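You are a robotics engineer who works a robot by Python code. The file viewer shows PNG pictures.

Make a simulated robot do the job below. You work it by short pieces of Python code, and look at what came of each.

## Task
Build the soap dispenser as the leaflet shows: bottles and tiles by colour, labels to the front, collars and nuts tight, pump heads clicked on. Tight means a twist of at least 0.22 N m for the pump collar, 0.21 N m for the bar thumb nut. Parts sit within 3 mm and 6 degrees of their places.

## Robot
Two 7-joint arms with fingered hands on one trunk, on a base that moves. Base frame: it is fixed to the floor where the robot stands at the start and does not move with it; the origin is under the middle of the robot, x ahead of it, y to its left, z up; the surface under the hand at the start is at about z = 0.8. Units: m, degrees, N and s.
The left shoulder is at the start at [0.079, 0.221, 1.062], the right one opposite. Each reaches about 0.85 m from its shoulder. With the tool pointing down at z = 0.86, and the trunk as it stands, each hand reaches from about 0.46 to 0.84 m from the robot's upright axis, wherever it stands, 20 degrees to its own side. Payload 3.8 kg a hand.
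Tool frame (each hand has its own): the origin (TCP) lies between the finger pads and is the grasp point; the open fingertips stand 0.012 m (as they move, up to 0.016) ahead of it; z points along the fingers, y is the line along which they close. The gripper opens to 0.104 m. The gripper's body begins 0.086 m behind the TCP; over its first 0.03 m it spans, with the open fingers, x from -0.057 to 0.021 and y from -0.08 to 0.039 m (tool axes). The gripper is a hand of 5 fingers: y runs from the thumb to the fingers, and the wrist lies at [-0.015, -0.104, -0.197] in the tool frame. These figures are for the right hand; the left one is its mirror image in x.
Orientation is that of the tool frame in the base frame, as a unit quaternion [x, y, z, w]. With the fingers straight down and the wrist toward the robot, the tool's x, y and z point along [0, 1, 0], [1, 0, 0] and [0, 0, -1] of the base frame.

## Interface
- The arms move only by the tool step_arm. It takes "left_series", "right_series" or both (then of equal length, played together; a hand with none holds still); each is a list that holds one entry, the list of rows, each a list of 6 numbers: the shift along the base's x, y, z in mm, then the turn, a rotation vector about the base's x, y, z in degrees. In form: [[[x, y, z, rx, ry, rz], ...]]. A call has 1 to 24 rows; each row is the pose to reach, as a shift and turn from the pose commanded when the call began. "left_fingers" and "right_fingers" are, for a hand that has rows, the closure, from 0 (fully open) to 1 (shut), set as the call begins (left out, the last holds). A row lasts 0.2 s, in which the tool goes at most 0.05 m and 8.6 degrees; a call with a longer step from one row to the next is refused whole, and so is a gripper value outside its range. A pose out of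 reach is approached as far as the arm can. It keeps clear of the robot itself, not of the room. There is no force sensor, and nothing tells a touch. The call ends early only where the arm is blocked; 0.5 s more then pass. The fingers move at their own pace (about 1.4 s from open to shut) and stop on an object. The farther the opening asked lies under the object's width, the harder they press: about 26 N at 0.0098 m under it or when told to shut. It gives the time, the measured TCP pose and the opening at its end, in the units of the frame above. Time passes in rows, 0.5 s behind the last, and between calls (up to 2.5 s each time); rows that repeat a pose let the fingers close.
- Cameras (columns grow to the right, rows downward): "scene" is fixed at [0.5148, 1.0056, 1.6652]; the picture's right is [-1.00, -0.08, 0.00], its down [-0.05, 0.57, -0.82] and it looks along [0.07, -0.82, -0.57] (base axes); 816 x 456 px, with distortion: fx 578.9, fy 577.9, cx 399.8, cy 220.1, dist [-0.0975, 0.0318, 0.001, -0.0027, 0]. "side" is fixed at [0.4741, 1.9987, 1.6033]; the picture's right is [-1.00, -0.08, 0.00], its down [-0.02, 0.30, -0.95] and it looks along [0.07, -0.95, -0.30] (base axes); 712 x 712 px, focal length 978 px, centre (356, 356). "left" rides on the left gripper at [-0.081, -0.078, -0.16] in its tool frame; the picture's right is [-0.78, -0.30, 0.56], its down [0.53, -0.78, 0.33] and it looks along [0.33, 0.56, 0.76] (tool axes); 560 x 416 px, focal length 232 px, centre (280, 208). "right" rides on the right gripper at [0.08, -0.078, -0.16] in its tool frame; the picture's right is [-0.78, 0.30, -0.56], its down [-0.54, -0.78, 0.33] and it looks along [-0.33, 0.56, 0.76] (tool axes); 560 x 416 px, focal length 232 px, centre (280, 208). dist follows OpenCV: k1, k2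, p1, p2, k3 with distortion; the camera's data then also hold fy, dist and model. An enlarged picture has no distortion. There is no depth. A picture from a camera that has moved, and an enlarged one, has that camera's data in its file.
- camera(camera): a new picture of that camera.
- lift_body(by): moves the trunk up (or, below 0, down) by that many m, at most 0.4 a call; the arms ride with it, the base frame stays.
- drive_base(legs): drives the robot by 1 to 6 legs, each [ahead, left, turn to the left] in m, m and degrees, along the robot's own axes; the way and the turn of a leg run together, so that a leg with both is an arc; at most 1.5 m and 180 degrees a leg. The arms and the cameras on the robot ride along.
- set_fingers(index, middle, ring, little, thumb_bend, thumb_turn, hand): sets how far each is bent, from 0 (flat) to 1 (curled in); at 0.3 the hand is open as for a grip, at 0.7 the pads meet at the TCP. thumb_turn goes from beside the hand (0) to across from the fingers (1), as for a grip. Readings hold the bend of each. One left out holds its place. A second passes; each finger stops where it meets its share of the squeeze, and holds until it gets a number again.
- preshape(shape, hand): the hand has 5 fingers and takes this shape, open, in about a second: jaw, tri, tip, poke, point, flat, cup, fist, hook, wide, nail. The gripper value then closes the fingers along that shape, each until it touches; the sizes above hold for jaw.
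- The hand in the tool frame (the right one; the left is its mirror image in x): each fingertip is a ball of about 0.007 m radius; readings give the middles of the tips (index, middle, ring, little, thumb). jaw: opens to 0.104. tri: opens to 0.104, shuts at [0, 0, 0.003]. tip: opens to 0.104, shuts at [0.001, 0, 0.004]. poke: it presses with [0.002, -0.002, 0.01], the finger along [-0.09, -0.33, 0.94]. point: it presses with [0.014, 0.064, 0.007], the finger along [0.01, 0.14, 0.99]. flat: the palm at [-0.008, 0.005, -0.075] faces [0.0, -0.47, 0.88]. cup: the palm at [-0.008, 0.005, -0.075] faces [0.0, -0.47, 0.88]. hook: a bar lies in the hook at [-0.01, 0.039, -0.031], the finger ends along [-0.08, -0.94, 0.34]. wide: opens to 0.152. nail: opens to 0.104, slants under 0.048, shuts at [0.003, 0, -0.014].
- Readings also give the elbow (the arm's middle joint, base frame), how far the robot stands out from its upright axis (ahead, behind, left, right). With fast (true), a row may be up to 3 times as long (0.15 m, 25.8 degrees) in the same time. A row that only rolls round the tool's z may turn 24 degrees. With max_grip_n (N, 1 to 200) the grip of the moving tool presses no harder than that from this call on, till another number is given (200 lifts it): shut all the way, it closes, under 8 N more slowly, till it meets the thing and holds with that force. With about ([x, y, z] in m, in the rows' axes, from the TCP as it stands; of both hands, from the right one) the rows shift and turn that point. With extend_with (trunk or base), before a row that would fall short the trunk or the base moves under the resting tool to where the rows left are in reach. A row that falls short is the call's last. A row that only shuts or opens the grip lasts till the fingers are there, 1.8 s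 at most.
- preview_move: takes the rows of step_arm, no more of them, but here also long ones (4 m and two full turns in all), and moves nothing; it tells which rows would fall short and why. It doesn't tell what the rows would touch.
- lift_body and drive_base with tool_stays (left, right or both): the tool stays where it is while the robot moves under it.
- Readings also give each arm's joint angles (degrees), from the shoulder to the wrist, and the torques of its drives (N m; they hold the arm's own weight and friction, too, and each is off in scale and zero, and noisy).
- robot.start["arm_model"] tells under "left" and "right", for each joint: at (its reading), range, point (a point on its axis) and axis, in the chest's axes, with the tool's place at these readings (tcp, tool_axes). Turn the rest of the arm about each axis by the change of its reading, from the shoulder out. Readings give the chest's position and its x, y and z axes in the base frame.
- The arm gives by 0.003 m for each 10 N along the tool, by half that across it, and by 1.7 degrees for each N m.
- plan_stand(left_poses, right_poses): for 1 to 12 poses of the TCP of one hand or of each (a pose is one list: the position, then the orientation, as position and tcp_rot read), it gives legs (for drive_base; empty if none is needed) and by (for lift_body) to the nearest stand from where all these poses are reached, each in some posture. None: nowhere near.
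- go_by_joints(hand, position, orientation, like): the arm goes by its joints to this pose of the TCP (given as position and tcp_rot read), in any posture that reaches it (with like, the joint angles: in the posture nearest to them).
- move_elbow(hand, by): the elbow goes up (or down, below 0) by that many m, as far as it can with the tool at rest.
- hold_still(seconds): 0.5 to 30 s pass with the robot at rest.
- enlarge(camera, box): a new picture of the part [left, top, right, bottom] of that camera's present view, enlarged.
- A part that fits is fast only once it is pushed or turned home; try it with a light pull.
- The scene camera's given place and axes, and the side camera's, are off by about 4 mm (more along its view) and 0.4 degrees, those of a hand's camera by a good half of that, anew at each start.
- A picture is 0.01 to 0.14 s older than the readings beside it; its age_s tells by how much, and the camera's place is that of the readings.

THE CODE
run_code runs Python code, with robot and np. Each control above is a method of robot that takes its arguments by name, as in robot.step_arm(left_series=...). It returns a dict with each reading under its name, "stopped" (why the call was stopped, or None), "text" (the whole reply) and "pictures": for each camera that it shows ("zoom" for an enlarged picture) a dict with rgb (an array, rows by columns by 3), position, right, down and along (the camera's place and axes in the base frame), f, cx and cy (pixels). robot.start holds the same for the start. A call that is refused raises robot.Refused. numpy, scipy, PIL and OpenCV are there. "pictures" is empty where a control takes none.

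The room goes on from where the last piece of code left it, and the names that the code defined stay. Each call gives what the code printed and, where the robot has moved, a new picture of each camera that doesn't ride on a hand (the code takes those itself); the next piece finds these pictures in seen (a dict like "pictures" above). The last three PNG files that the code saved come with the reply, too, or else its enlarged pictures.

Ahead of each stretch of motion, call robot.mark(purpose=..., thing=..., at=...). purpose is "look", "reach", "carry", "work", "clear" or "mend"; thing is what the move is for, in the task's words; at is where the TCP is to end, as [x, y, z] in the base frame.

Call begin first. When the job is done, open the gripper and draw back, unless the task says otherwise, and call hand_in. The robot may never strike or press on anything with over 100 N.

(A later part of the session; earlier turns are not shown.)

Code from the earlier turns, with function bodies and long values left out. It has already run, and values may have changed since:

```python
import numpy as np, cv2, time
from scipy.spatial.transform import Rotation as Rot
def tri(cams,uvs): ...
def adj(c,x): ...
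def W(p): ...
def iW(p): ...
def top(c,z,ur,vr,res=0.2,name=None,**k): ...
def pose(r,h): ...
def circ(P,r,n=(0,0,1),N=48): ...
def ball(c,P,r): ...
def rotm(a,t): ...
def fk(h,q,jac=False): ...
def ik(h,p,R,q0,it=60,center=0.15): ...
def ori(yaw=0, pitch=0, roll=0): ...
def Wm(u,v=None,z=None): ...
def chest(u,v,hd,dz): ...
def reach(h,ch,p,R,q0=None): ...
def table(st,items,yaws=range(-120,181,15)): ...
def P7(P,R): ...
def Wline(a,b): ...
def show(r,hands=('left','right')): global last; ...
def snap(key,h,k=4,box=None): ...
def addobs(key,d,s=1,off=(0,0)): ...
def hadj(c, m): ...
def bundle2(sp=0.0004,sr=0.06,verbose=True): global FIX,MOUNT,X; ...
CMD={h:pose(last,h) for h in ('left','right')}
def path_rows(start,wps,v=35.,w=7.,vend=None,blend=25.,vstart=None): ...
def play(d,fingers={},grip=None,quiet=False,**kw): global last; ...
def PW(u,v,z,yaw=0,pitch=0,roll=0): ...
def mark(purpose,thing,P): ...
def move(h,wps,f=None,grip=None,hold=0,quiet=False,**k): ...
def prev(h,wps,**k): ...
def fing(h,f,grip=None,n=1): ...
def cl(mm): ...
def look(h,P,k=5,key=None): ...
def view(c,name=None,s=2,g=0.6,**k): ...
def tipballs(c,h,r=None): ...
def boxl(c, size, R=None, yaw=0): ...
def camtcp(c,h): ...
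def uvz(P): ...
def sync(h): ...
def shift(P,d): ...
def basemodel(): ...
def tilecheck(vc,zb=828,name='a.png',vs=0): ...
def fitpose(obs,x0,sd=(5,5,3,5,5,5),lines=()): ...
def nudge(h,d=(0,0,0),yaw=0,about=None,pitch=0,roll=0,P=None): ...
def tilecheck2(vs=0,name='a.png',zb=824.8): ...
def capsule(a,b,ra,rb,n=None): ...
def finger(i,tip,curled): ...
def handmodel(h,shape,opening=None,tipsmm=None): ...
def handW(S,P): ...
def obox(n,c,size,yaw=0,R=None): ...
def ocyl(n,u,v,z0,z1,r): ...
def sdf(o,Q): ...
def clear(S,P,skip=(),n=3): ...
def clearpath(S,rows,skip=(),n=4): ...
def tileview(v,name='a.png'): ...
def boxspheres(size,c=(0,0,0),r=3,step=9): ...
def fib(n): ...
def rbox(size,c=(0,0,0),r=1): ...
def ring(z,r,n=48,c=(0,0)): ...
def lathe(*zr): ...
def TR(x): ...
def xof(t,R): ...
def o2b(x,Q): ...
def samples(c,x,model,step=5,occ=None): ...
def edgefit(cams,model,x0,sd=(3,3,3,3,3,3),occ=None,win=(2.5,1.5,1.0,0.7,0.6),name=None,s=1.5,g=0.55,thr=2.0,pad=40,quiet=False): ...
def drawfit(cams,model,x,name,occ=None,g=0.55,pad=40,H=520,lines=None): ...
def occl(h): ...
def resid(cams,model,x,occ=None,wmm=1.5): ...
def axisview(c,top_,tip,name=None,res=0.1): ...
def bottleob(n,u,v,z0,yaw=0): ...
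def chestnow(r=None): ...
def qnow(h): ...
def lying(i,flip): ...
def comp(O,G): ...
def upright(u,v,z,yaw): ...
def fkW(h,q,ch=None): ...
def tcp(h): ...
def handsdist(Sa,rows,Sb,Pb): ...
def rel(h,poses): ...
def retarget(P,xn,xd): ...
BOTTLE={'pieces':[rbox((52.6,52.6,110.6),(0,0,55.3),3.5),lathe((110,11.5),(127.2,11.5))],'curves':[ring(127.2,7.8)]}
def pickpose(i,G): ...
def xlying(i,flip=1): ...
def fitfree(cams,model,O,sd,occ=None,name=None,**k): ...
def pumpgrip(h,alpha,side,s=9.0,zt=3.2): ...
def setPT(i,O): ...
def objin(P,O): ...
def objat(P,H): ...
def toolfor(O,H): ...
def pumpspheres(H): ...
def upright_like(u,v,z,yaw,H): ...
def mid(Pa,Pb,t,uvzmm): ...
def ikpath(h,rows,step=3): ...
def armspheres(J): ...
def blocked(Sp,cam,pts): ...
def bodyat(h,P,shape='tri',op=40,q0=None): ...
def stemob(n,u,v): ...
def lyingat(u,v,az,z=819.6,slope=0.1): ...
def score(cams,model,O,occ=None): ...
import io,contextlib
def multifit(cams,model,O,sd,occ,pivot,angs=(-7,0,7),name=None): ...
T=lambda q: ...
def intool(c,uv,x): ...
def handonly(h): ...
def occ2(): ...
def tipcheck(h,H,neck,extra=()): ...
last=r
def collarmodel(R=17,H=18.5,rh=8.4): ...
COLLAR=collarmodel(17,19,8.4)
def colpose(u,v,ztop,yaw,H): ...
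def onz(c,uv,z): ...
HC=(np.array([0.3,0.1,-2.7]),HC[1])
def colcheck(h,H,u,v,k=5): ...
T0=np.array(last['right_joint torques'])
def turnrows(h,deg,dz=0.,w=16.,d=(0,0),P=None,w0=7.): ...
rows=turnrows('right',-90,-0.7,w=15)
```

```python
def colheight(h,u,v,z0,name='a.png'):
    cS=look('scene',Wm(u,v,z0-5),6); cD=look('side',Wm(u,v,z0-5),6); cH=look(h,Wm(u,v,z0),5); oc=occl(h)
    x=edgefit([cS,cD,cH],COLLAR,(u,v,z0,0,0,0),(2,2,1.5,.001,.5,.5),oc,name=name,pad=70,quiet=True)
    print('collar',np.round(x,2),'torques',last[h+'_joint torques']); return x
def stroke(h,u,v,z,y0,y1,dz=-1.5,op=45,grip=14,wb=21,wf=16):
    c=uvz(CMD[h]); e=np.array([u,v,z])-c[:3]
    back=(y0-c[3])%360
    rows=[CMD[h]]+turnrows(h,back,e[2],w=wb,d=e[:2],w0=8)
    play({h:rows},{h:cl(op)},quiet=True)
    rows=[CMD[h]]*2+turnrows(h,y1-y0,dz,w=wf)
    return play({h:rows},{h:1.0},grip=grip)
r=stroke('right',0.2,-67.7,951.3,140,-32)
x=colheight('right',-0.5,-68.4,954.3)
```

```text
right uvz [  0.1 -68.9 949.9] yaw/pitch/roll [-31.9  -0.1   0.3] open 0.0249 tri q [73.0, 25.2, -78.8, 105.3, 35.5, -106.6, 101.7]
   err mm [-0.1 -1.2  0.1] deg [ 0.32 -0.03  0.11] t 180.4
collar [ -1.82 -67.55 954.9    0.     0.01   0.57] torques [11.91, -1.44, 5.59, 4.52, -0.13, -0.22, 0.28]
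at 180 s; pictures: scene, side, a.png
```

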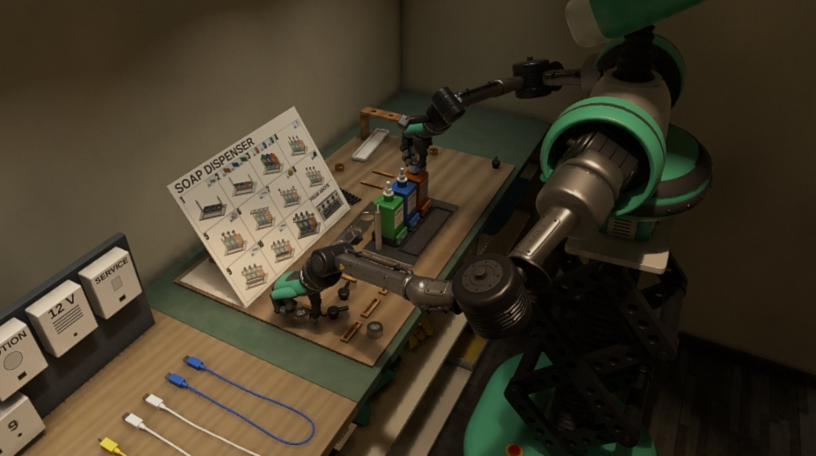

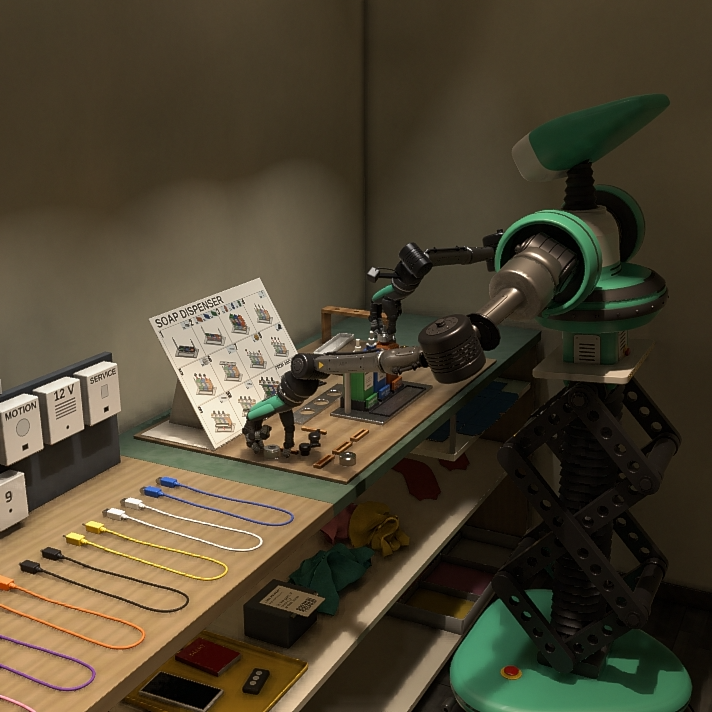

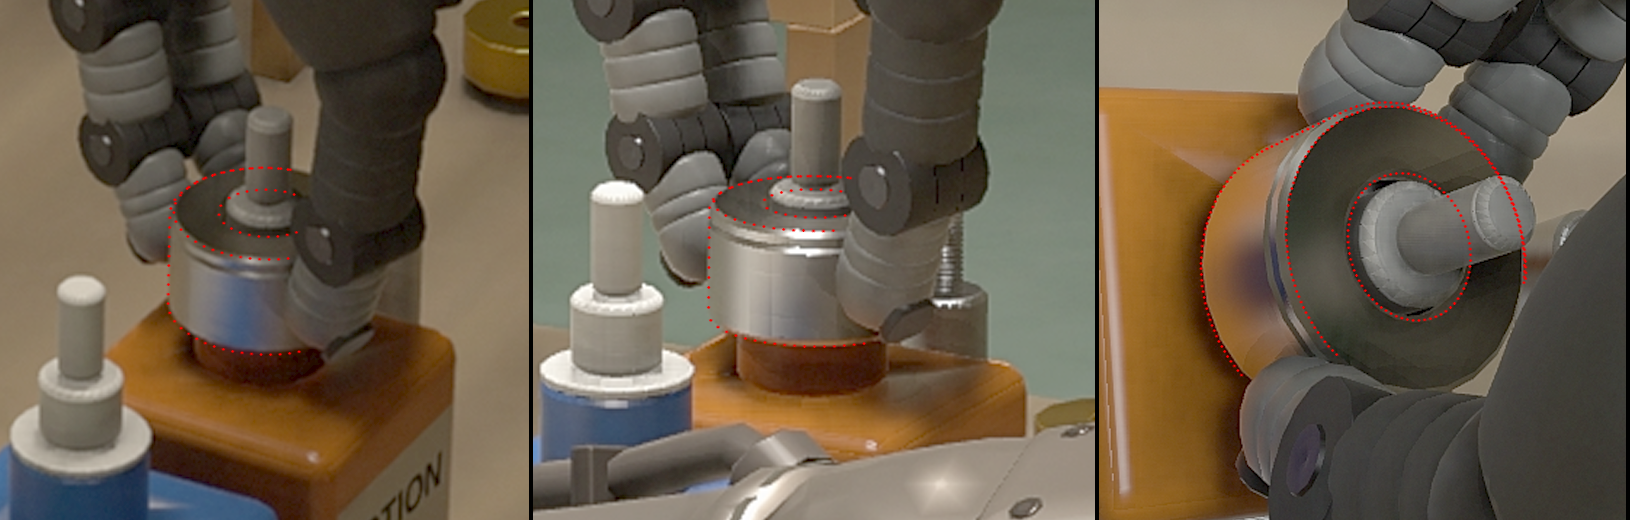

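```python
zc=x[2]
for i in range(2):
    r=stroke('right',0.6,-67.5,zc-3.4,140,-32,dz=-1.4)
    x=colheight('right',-1,-68,zc-1.4,name='ab'[i]+'.png'); dzc=zc-x[2]; zc=x[2]
    if last['right_joint torques'][6]>0.45 or dzc<0.7 or r['stopped']: break
```

```text
right uvz [ -0.4 -66.3 949. ] yaw/pitch/roll [-32.   -0.    0.4] open 0.0258 tri q [74.8, 25.4, -80.9, 105.1, 37.1, -105.4, 103.2]
   err mm [-1.   1.2 -1.1] deg [ 0.31 -0.19 -0.  ] t 188.1
collar [  0.69 -68.63 952.93  -0.    -0.19  -0.08] torques [11.29, -1.34, 6.05, 3.85, -0.16, -0.04, 0.35]
right uvz [  1.6 -68.  949.1] yaw/pitch/roll [-32.    0.1  -0. ] open 0.0257 tri q [77.1, 25.5, -83.7, 104.8, 38.9, -104.3, 104.7]
   err mm [ 1.  -0.5  1. ] deg [-0.09 -0.07 -0.  ] t 196.1
collar [  0.96 -68.12 951.87   0.    -0.29   0.2 ] torques [12.03, -0.84, 6.47, 4.53, -0.37, -0.25, 0.34]
at 196 s; pictures: scene, side, a.png, b.png
```

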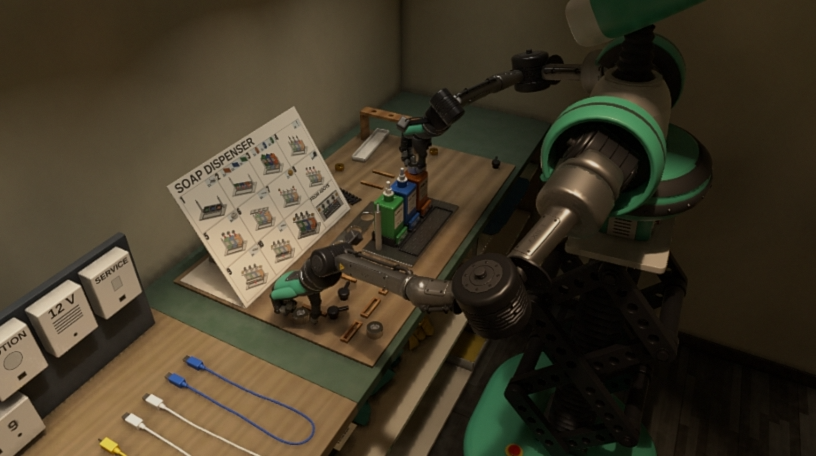

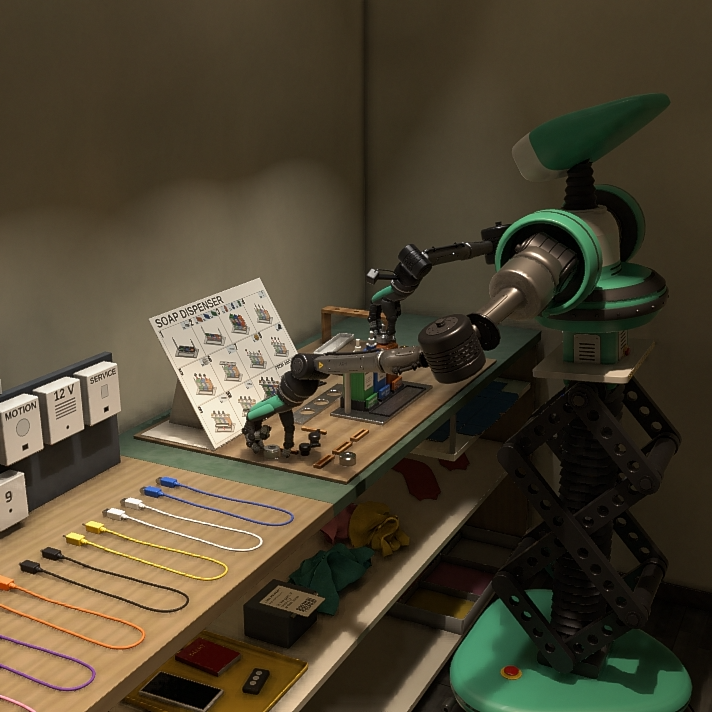

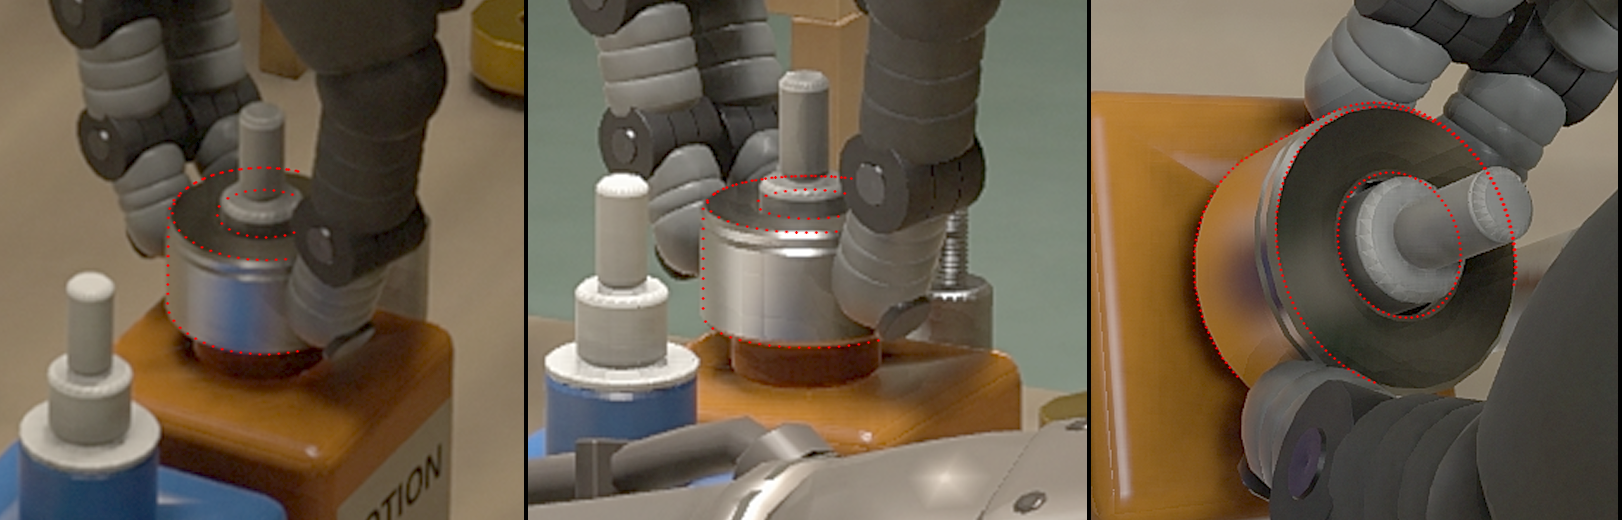

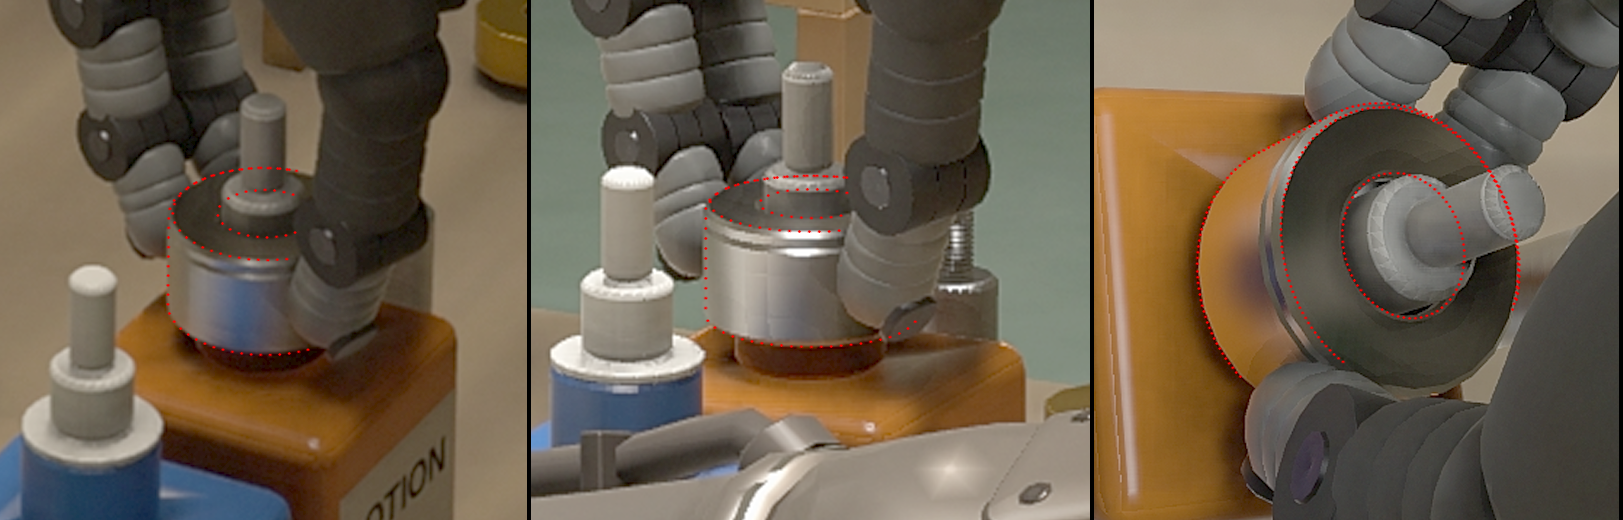

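```python
zc=951.7
for i in range(2):
    r=stroke('right',0.2,-67.6,zc-3.4,140,-32,dz=-1.4)
    x=colheight('right',0,-68,zc-1.4,name='ab'[i]+'.png'); dzc=zc-x[2]; zc=x[2]
    if last['right_joint torques'][6]>0.45 or dzc<0.7 or r['stopped']: break
```

```text
right uvz [ -1.1 -67.8 947.1] yaw/pitch/roll [-31.6   0.1   0.4] open 0.0254 tri q [78.8, 26.0, -85.7, 105.4, 40.3, -102.9, 106.2]
   err mm [-1.3 -0.2  0.2] deg [ 0.3  -0.35  0.36] t 204.1
collar [ -0.97 -69.43 949.93   0.     0.15  -0.16] torques [11.88, -1.41, 6.21, 4.02, -0.22, -0.15, 0.31]
right uvz [  0.9 -67.5 944.4] yaw/pitch/roll [-32.    0.1   0.3] open 0.0236 tri q [82.4, 25.9, -89.6, 104.9, 43.5, -100.9, 108.6]
   err mm [ 0.7  0.1 -0.7] deg [ 0.22 -0.26 -0.  ] t 212.1
collar [ -0.56 -69.82 948.36   0.     0.42  -0.38] torques [11.86, -1.2, 6.72, 3.96, -0.12, -0.1, 0.36]
at 212 s; pictures: scene, side, a.png, b.png
```

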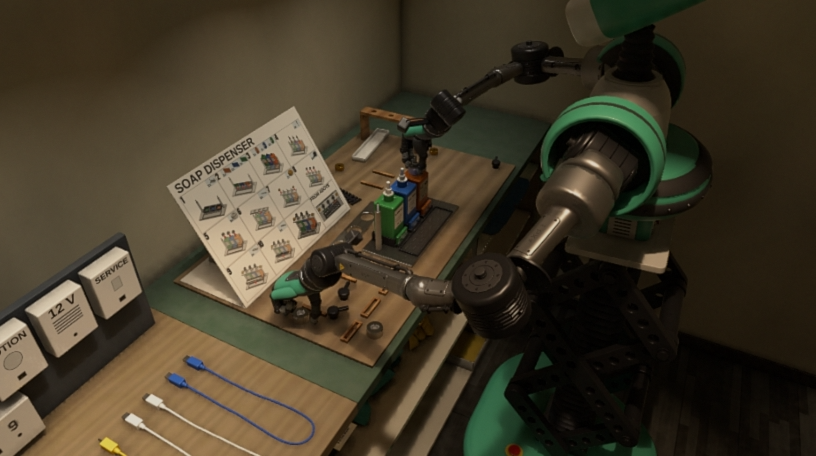

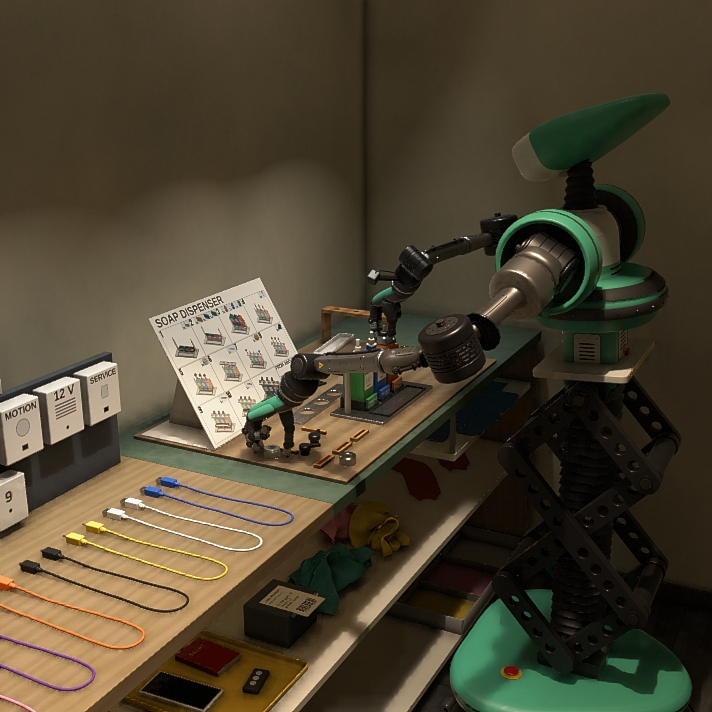

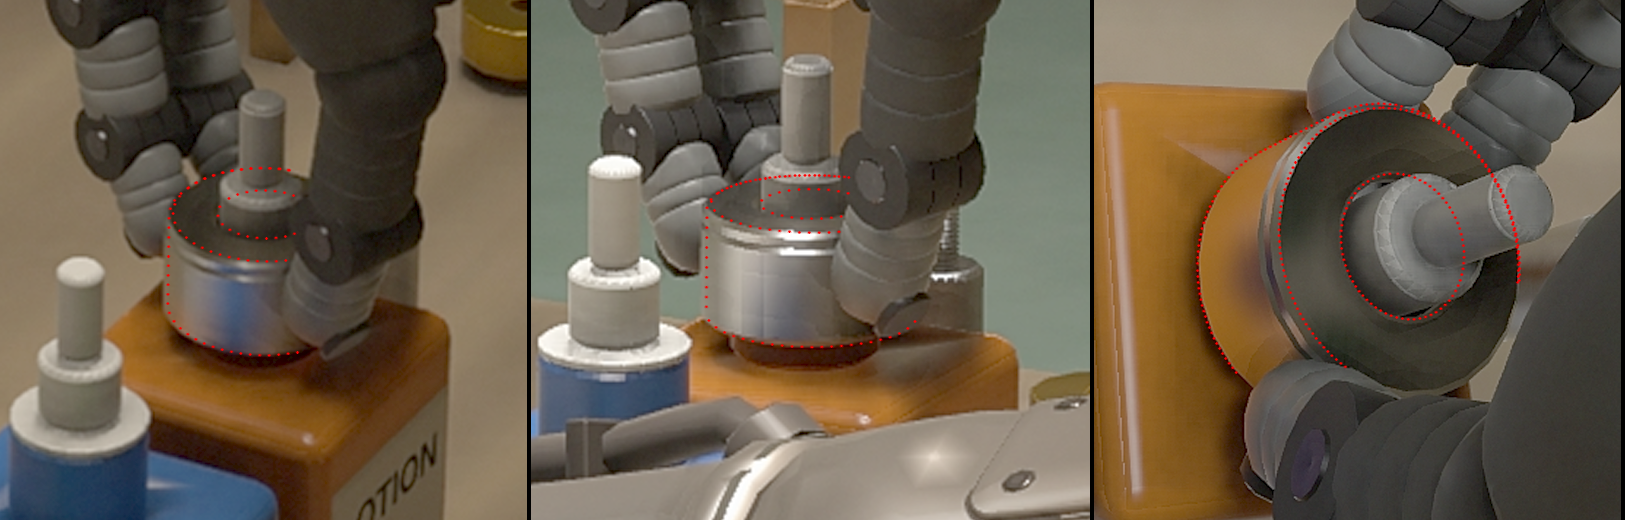

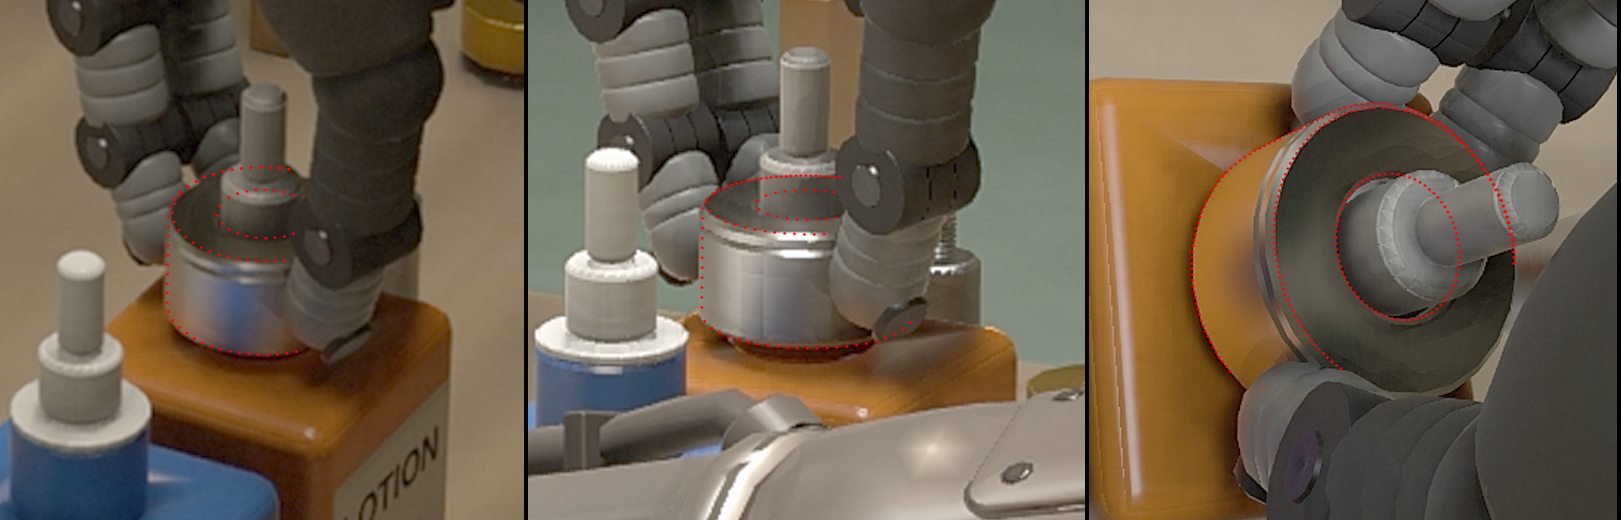

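```python
r=stroke('right',0.2,-67.6,945.2,130,100,dz=-0.2,grip=20,wf=10)
print(last['right_joint torques'],last['right_fingertips'][0],last['right_fingertips'][1],last['right_fingertips'][4])
for i in range(5):
    if last['right_joint torques'][6]>0.55: break
    r=play({'right':turnrows('right',-20,-0.1,w=10)},quiet=True)
    print(uvz(CMD['right'])[3],uvz(pose(last,'right')),last['right_joint torques'],last['right_fingertips'][0],last['right_fingertips'][1],last['right_fingertips'][4])
x=colheight('right',0,-68.5,947.8)
```

```text
right uvz [ -1.3 -66.9 944.3] yaw/pitch/roll [100.   -0.2  -0. ] open 0.0253 tri q [82.5, 36.4, -85.6, 84.4, 112.3, -65.4, -60.0]
   err mm [-1.5  0.7 -0.7] deg [-0.22 -0.06 -0.02] t 218.4
[13.46, -0.05, 7.19, 3.62, 0.5, 0.34, 0.32] [0.0087, 0.0193, 0.0048] [-0.0098, 0.0194, 0.0027] [-0.0009, -0.0205, 0.0031]
80.0 [ -1.04 -67.03 943.28  80.09   0.06  -0.22] [12.84, -0.1, 7.21, 3.91, 0.33, 0.56, 0.37] [0.0087, 0.0193, 0.0048] [-0.0098, 0.0194, 0.0027] [-0.0009, -0.0205, 0.0031]
60.0 [  0.59 -68.85 944.98  60.26  -0.21  -0.1 ] [12.33, 0.39, 8.57, 2.18, 0.12, 0.61, 0.38] [0.0093, 0.0186, 0.0037] [-0.0093, 0.0203, 0.0034] [-0.0015, -0.0209, 0.0033]
40.0 [  0.04 -69.08 945.38  40.54   0.12   0.23] [13.41, 0.15, 9.28, 1.49, -0.29, 0.5, 0.5] [0.0093, 0.0186, 0.0037] [-0.0097, 0.0197, 0.0042] [-0.0048, -0.0211, 0.0016]
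20.0 [  1.54 -68.01 944.68  20.29   0.32   0.33] [11.48, -0.55, 6.9, 2.76, -0.34, -0.04, 0.27] [0.0063, 0.007, -0.0004] [-0.0084, 0.0071, -0.0017] [0.0125, 0.0004, -0.0043]
-0.0 [  1.33 -66.48 948.78   0.3    0.06   0.51] [9.08, 0.02, 3.49, 2.47, 0.29, -0.81, 0.13] [0.0079, 0.0076, 0.0027] [-0.0087, 0.0052, 0.002] [0.0048, -0.0001, -0.0008]
collar [  0.34 -67.59 949.2    0.    -0.02  -0.02] torques [9.08, 0.02, 3.49, 2.47, 0.29, -0.81, 0.13]
at 224 s; pictures: scene, side, a.png
```

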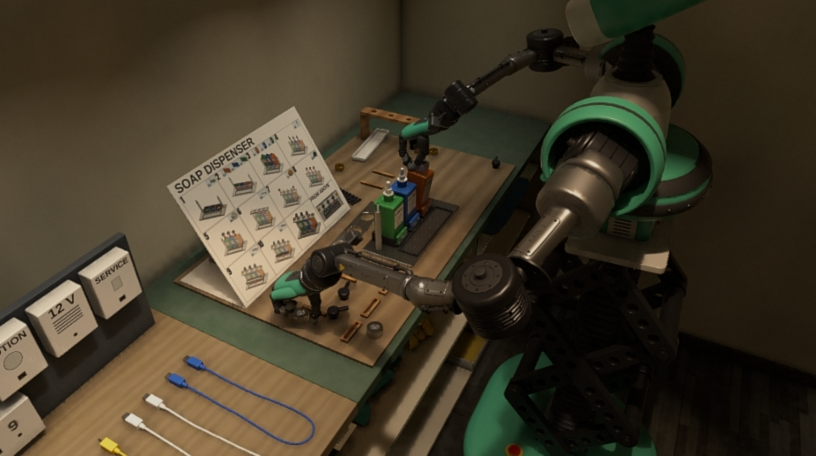

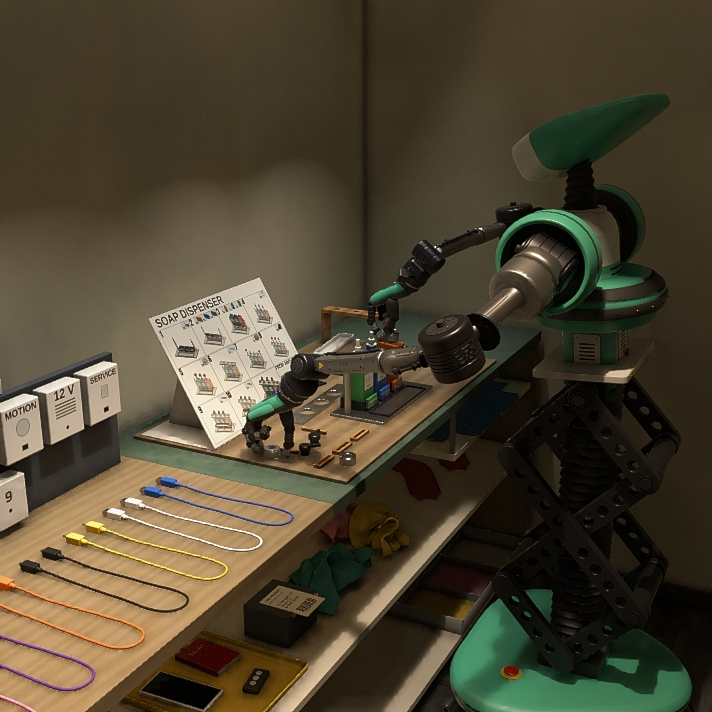

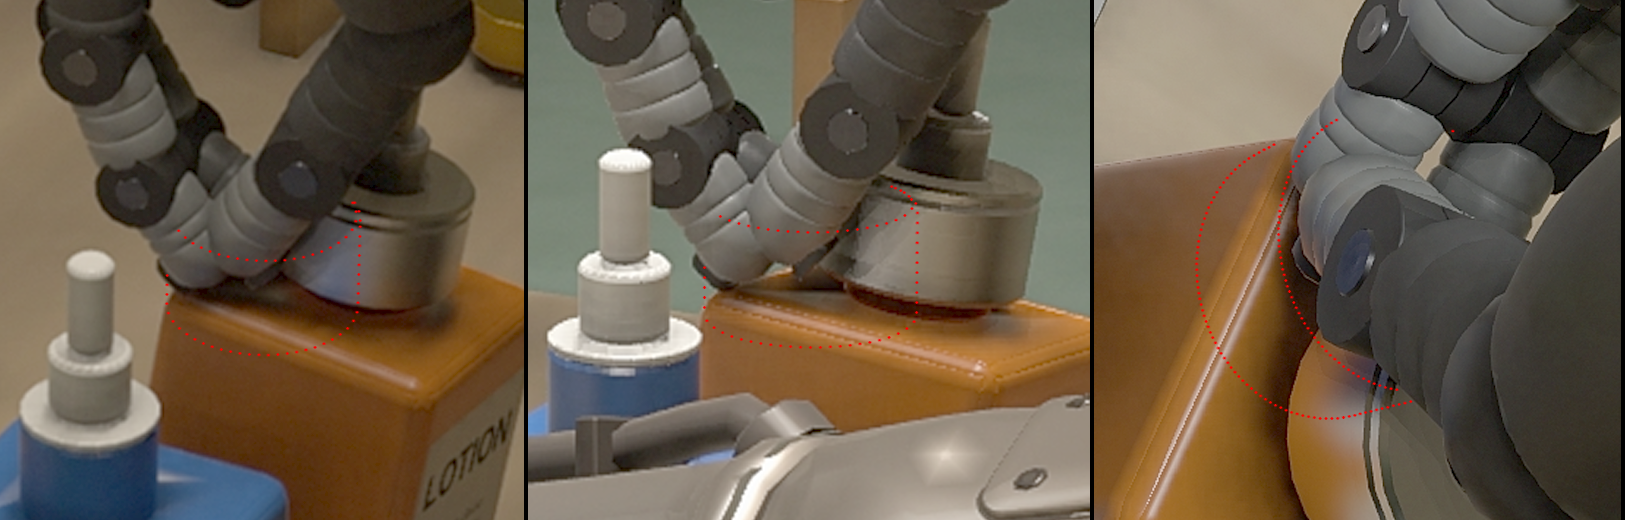

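```python
cS=look('scene',Wm(0,-50,885),4); cD=look('side',Wm(0,-50,885),6); cR=look('right',Wm(0,-68,900),1)
view(cS,'a.png',s=1.8); view(cD,'b.png',s=1.5); view(cR,'c.png',s=2)
print(last['text'])
print(BOTTLE.keys(),[ (p.min(0),p.max(0)) for p in BOTTLE['pieces']])
```

```text
t: 224.2
left_position: [0.789, 0.1742, 0.824]
left_tcp_rot: [0.833, 0.553, 0.0, 0.003]
left_opening: 0.0497
left_shape: tri
left_bend: [0.51, 0.51, 0.95, 0.96, 0.51, 1.0]
left_fingertips: [[-0.0091, 0.0319, 0.0046], [0.0093, 0.0314, 0.0041], [0.0257, -0.0071, -0.0552], [0.0363, -0.0085, -0.0618], [0.0001, -0.0333, 0.0034]]
left_joint angles: [32.2, 68.8, -45.8, 90.6, 55.7, -39.8, 24.4]
left_joint torques: [12.36, 8.33, 12.02, 2.95, -0.23, 0.57, -0.03]
left_elbow: [0.4342, 0.4042, 1.1169]
right_position: [0.5829, -0.2339, 0.9495]
right_tcp_rot: [0.831, 0.556, 0.004, -0.002]
right_opening: 0.0065
right_shape: tri
right_bend: [0.7, 0.71, 1.0, 1.0, 0.69, 1.0]
right_fingertips: [[0.0079, 0.0076, 0.0027], [-0.0087, 0.0052, 0.002], [-0.025, -0.0041, -0.0669], [-0.0372, -0.0064, -0.0715], [0.0048, -0.0001, -0.0008]]
right_joint angles: [86.6, 37.1, -93.9, 112.9, 44.1, -77.1, 82.5]
right_joint torques: [9.08, 0.02, 3.49, 2.47, 0.29, -0.81, 0.13]
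right_elbow: [0.2632, -0.4561, 1.1851]
right joints allow a turn about the tool's z of: [110.0, -220.0]
trunk travel left (down, up): [-0.29, 0.166]
robot x, y, heading: [0.1538, -0.0032, -22.4]
stands out: [0.589, 0.376, 0.554, 0.433]
chest position: [0.1422, 0.0011, 1.2191]
chest axes: [[0.9206, -0.3834, -0.0738], [0.3845, 0.9231, -0.0006], [0.0684, -0.0278, 0.9973]]
dict_keys(['pieces', 'curves']) [(array([-26.2722, -26.257 ,   0.0233]), array([ 26.2793,  26.2904, 110.5767])), (array([-11.5, -11.5, 110. ]), array([ 11.5,  11.5, 127.2]))]
at 224 s; pictures: a.png, b.png, c.png
```

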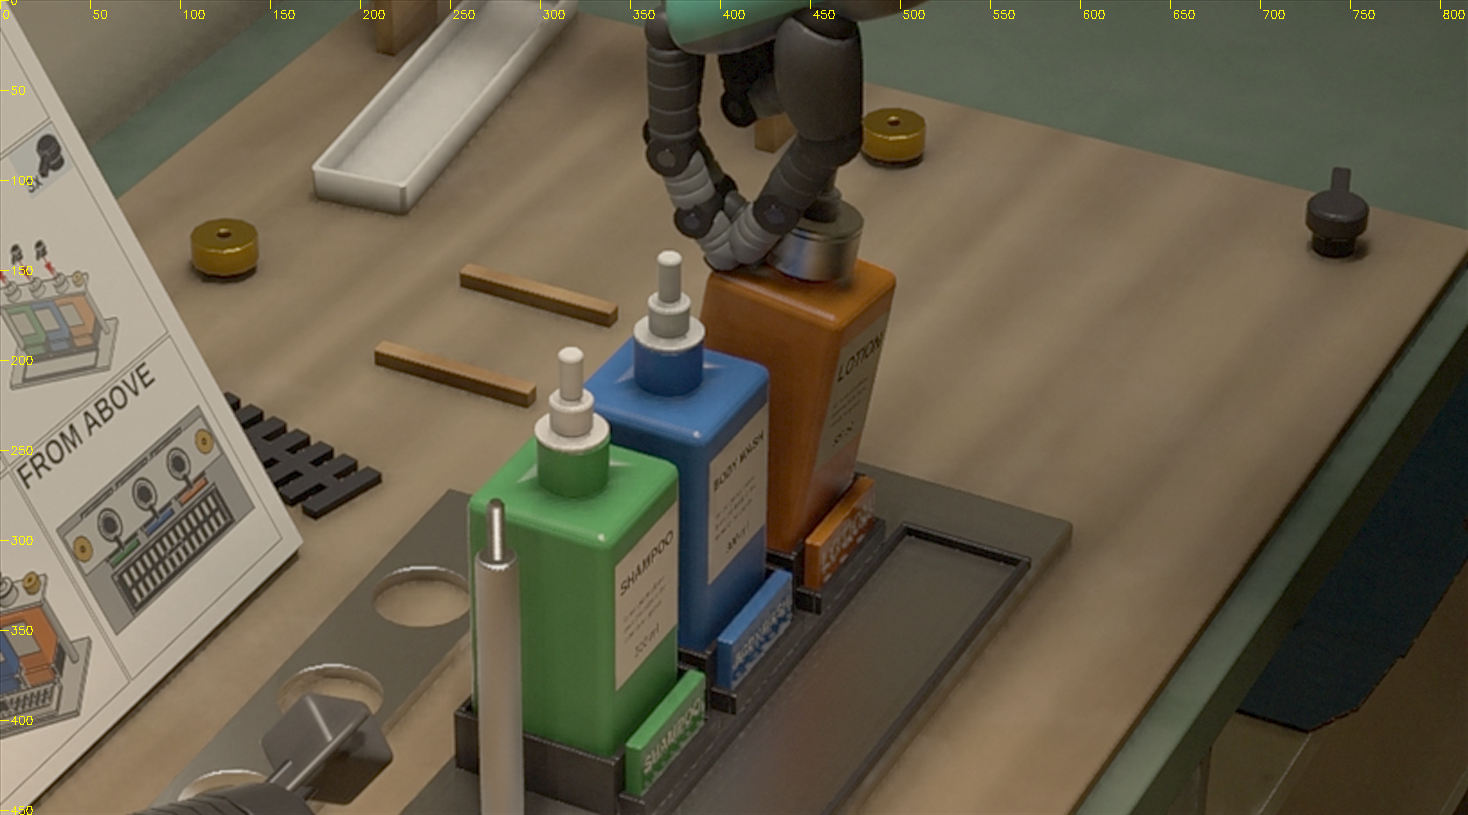

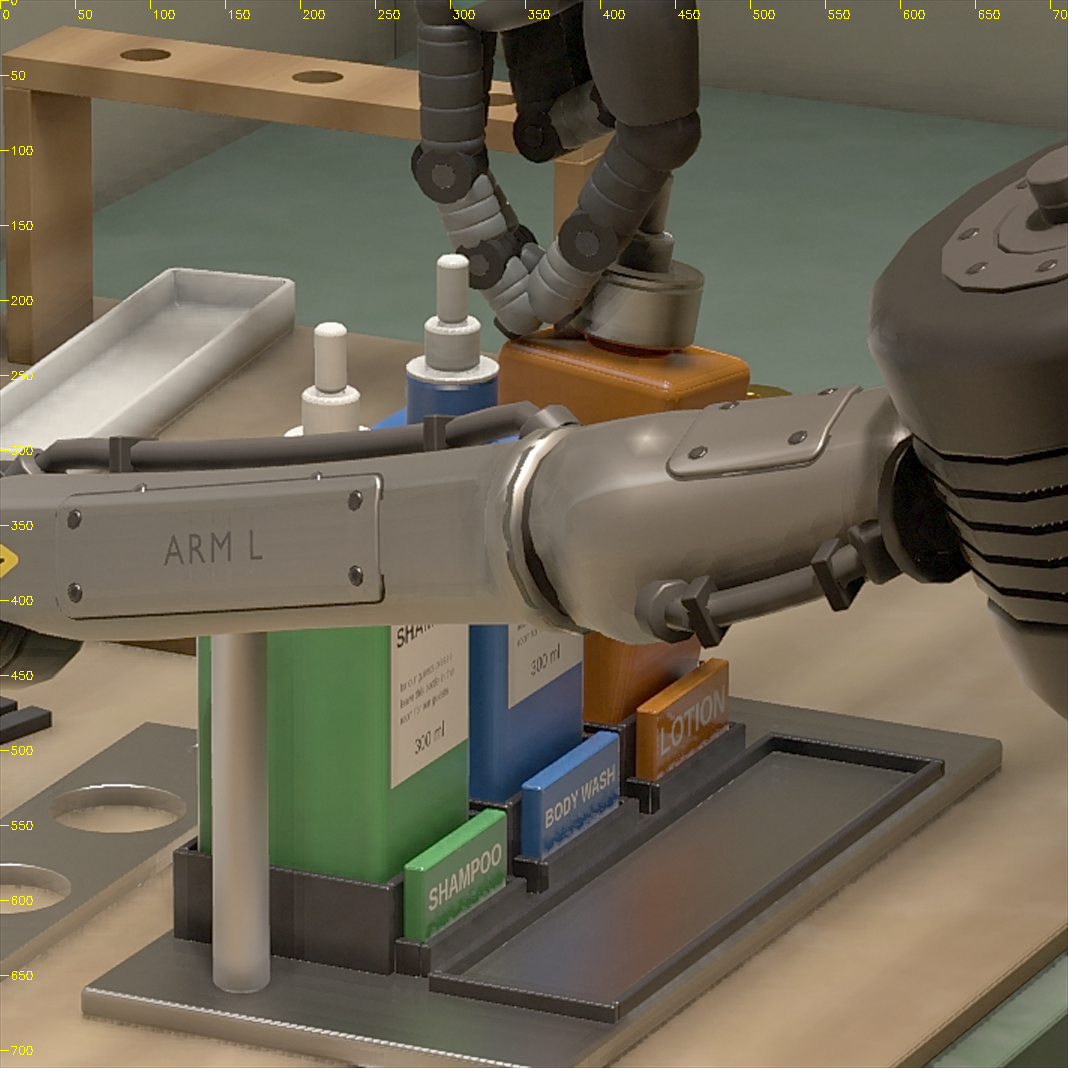

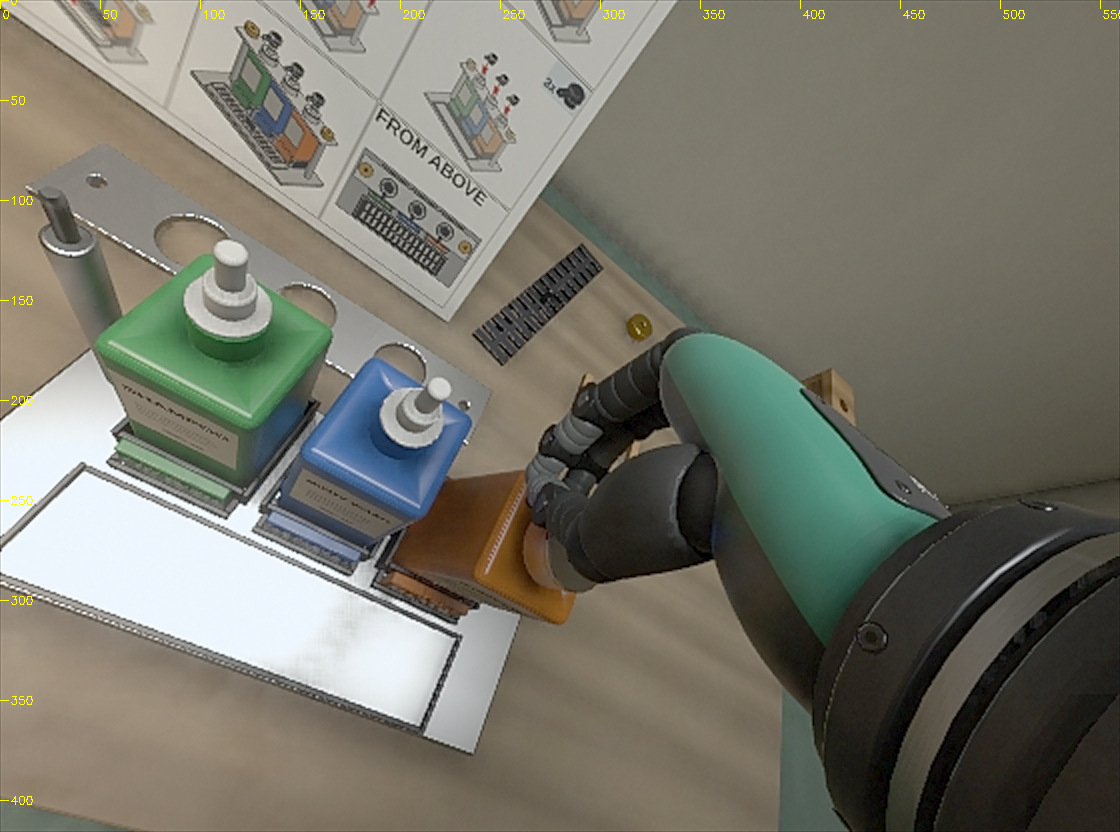

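```python
c0=CMD['right']; print(uvz(c0))
g=nudge('right',(10,6,50),yaw=25)
mark('mend','orange bottle',g)
r=move('right',[shift(c0,(2,2,10)),nudge('right',(12,9,24),yaw=5),g],v=7,vstart=5,vend=6,blend=8)
cS=look('scene',Wm(0,-50,900),4); cD=look('side',Wm(0,-50,900),6); cR=look('right',Wm(0,-68,900),2)
x=edgefit([cS,cD,cR],dict(pieces=BOTTLE['pieces'][:1]),(0,-68.4,815.5,0,0,0),(2,2,1,3,2,2),occl('right'),name='b.png')
view(cS,'a.png',s=1.8)
```

```text
[  0.2 -67.6 944.5  -0.   -0.    0. ]
right uvz [  7.8 -62.7 993.4] yaw/pitch/roll [24.7  0.1 -0.1] open 0.0 tri q [91.7, 42.7, -90.9, 112.2, 58.5, -63.2, 52.3]
   err mm [-2.4 -1.1 -1.1] deg [-0.04 -0.11 -0.33] t 226.8
fit [  0.57 -67.77 815.64   0.08   0.01   0.45] sd [0.11 0.08 0.09 0.2  0.1  0.09] n [99, 153, 95]
at 227 s; pictures: scene, side, b.png, a.png
```

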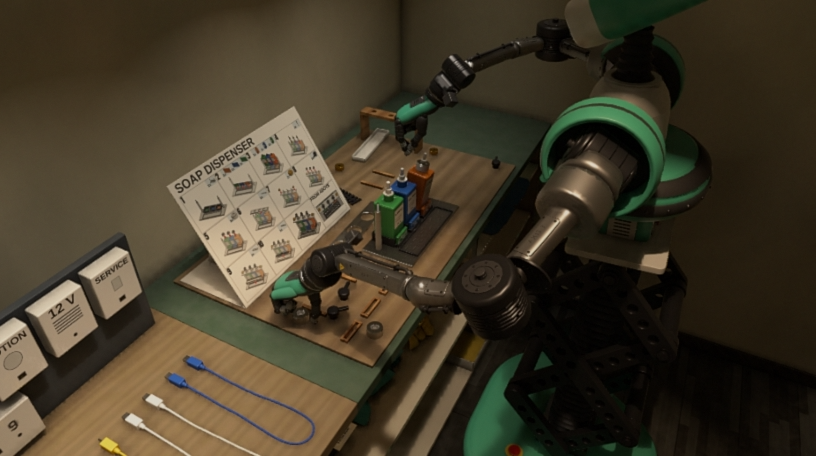

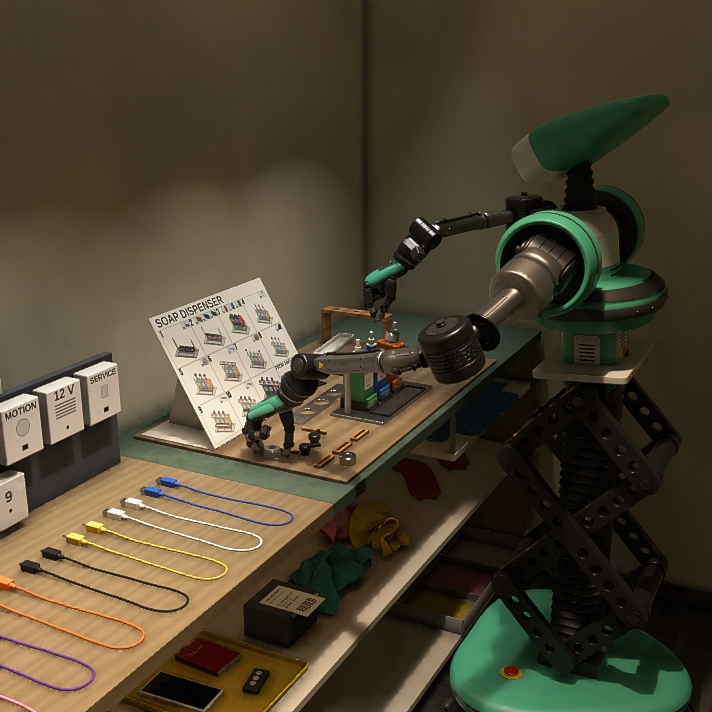

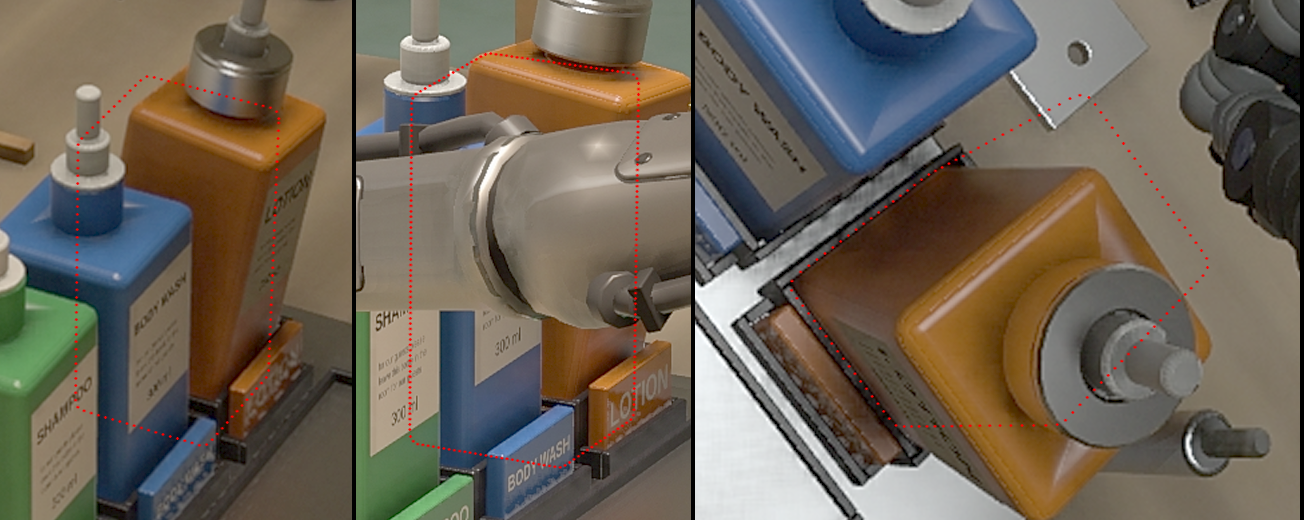

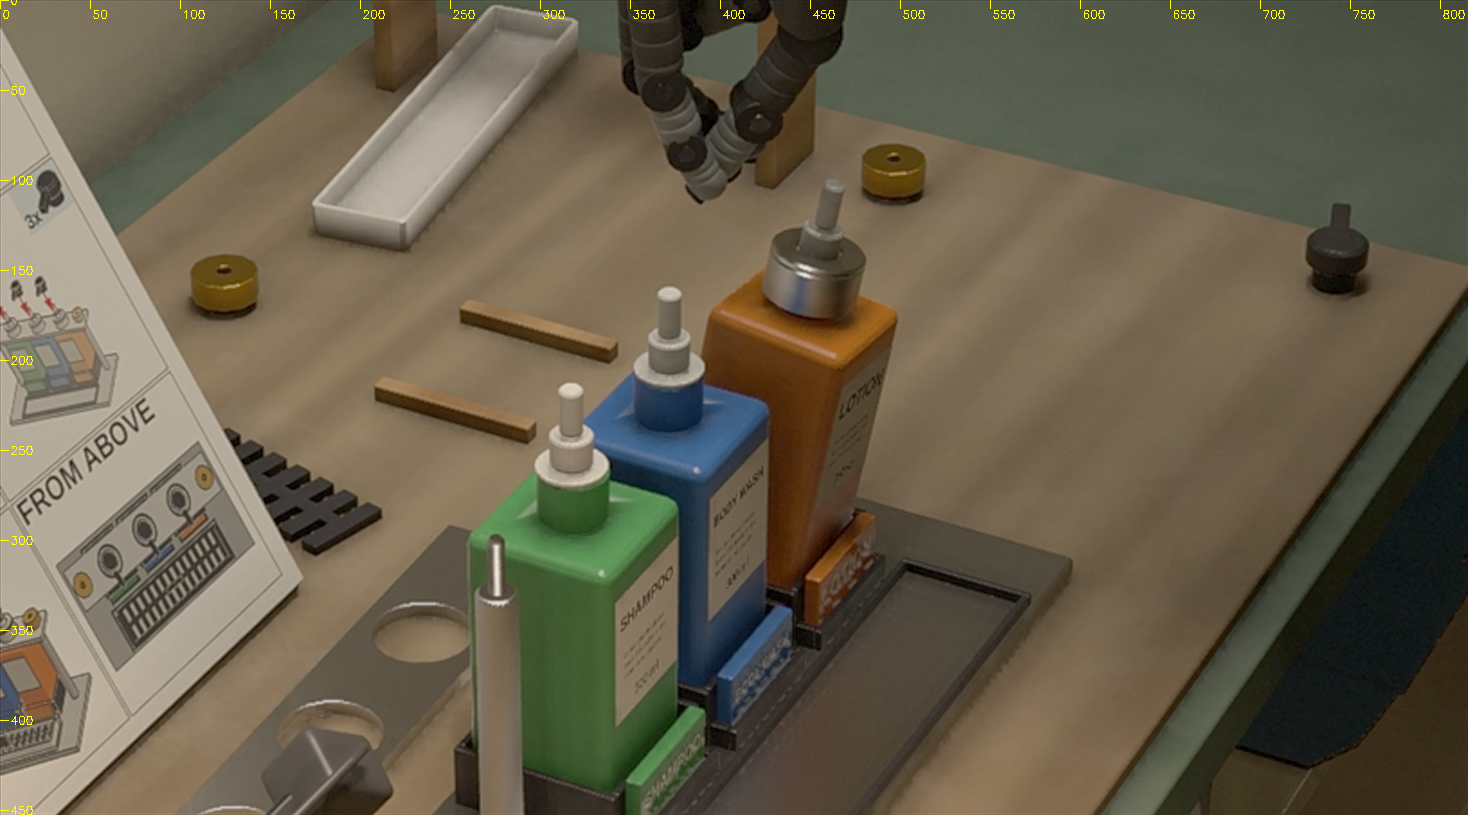

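```python
ZB=815.5
def sh(m,dz): return {k:[q+[0,0,dz] for q in v] for k,v in m.items()}
FULL=dict(pieces=[BOTTLE['pieces'][0]+[0,0,ZB-947.7],COLLAR['pieces'][0],lathe((10,6.3),(9,7.15),(0,7.15)),lathe((26,3),(25,4),(10,4))],curves=[ring(0,16.3)])
cS=look('scene',Wm(-10,-75,915),5); cR=look('right',Wm(-15,-80,930),3)
Ptop=iW(tri([cS,cR],[cS.proj(Wm(-22,-90,955)),cR.proj(Wm(-22,-90,955))]))*1000
best=None
for a,b in ((7,7),(9,7),(7,9),(9,9),(10,6),(6,10),(11,9)):
    R_=Rot.from_rotvec([b,-a,0],degrees=True); O=(np.array([2,-66.5,ZB+7])+R_.apply([0,0,132.2]),R_)
    with contextlib.redirect_stdout(io.StringIO()): O=fitfree([cS,cD,cR],FULL,O,(4,4,4,3,3,3),occl('right'),win=(6,4,2.5,1.5,1,.7))
    s=score([cS,cR],FULL,O,occl('right')); print(a,b,round(s,1),np.round(O[0],1),np.round(O[1].as_rotvec(degrees=True),1))
    if best is None or s>best[0]: best=(s,O)
Ob=fitfree([cS,cD,cR],FULL,best[1],(2,2,2,2,2,2),occl('right'),name='a.png',win=(1,.7,.6))
for sx in (-1,1):
    for sy in (-1,1): print(np.round(Ob[0]+Ob[1].apply([26.3*sx,26.3*sy,-132.2]),1))
```

```text
7 7 18.8 [-14.8 -85.7 951.6] [ 9.8 -5.5  1.2]
9 7 18.8 [-14.8 -85.8 951.5] [ 9.8 -5.4  1.2]
7 9 18.8 [-14.7 -85.9 951.5] [ 9.9 -5.4  1.2]
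9 9 18.8 [-14.7 -85.8 951.5] [ 9.8 -5.5  1.2]
10 6 18.8 [-14.8 -85.7 951.6] [ 9.8 -5.5  1.3]
6 10 18.7 [-14.7 -86.  951.5] [ 9.9 -5.4  1.2]
11 9 18.8 [-14.7 -85.8 951.5] [ 9.8 -5.5  1.1]
fit [-14.61 -86.03 951.37] axis [-0.0909 -0.1731  0.9807] moved [ 0.18 -0.29 -0.2  -0.07 -0.13  0.15]
[-28.  -89.4 814.7]
[-29.5 -37.6 823.7]
[ 24.3 -88.7 819.7]
[ 22.8 -36.9 828.7]
at 227 s; pictures: a.png
```

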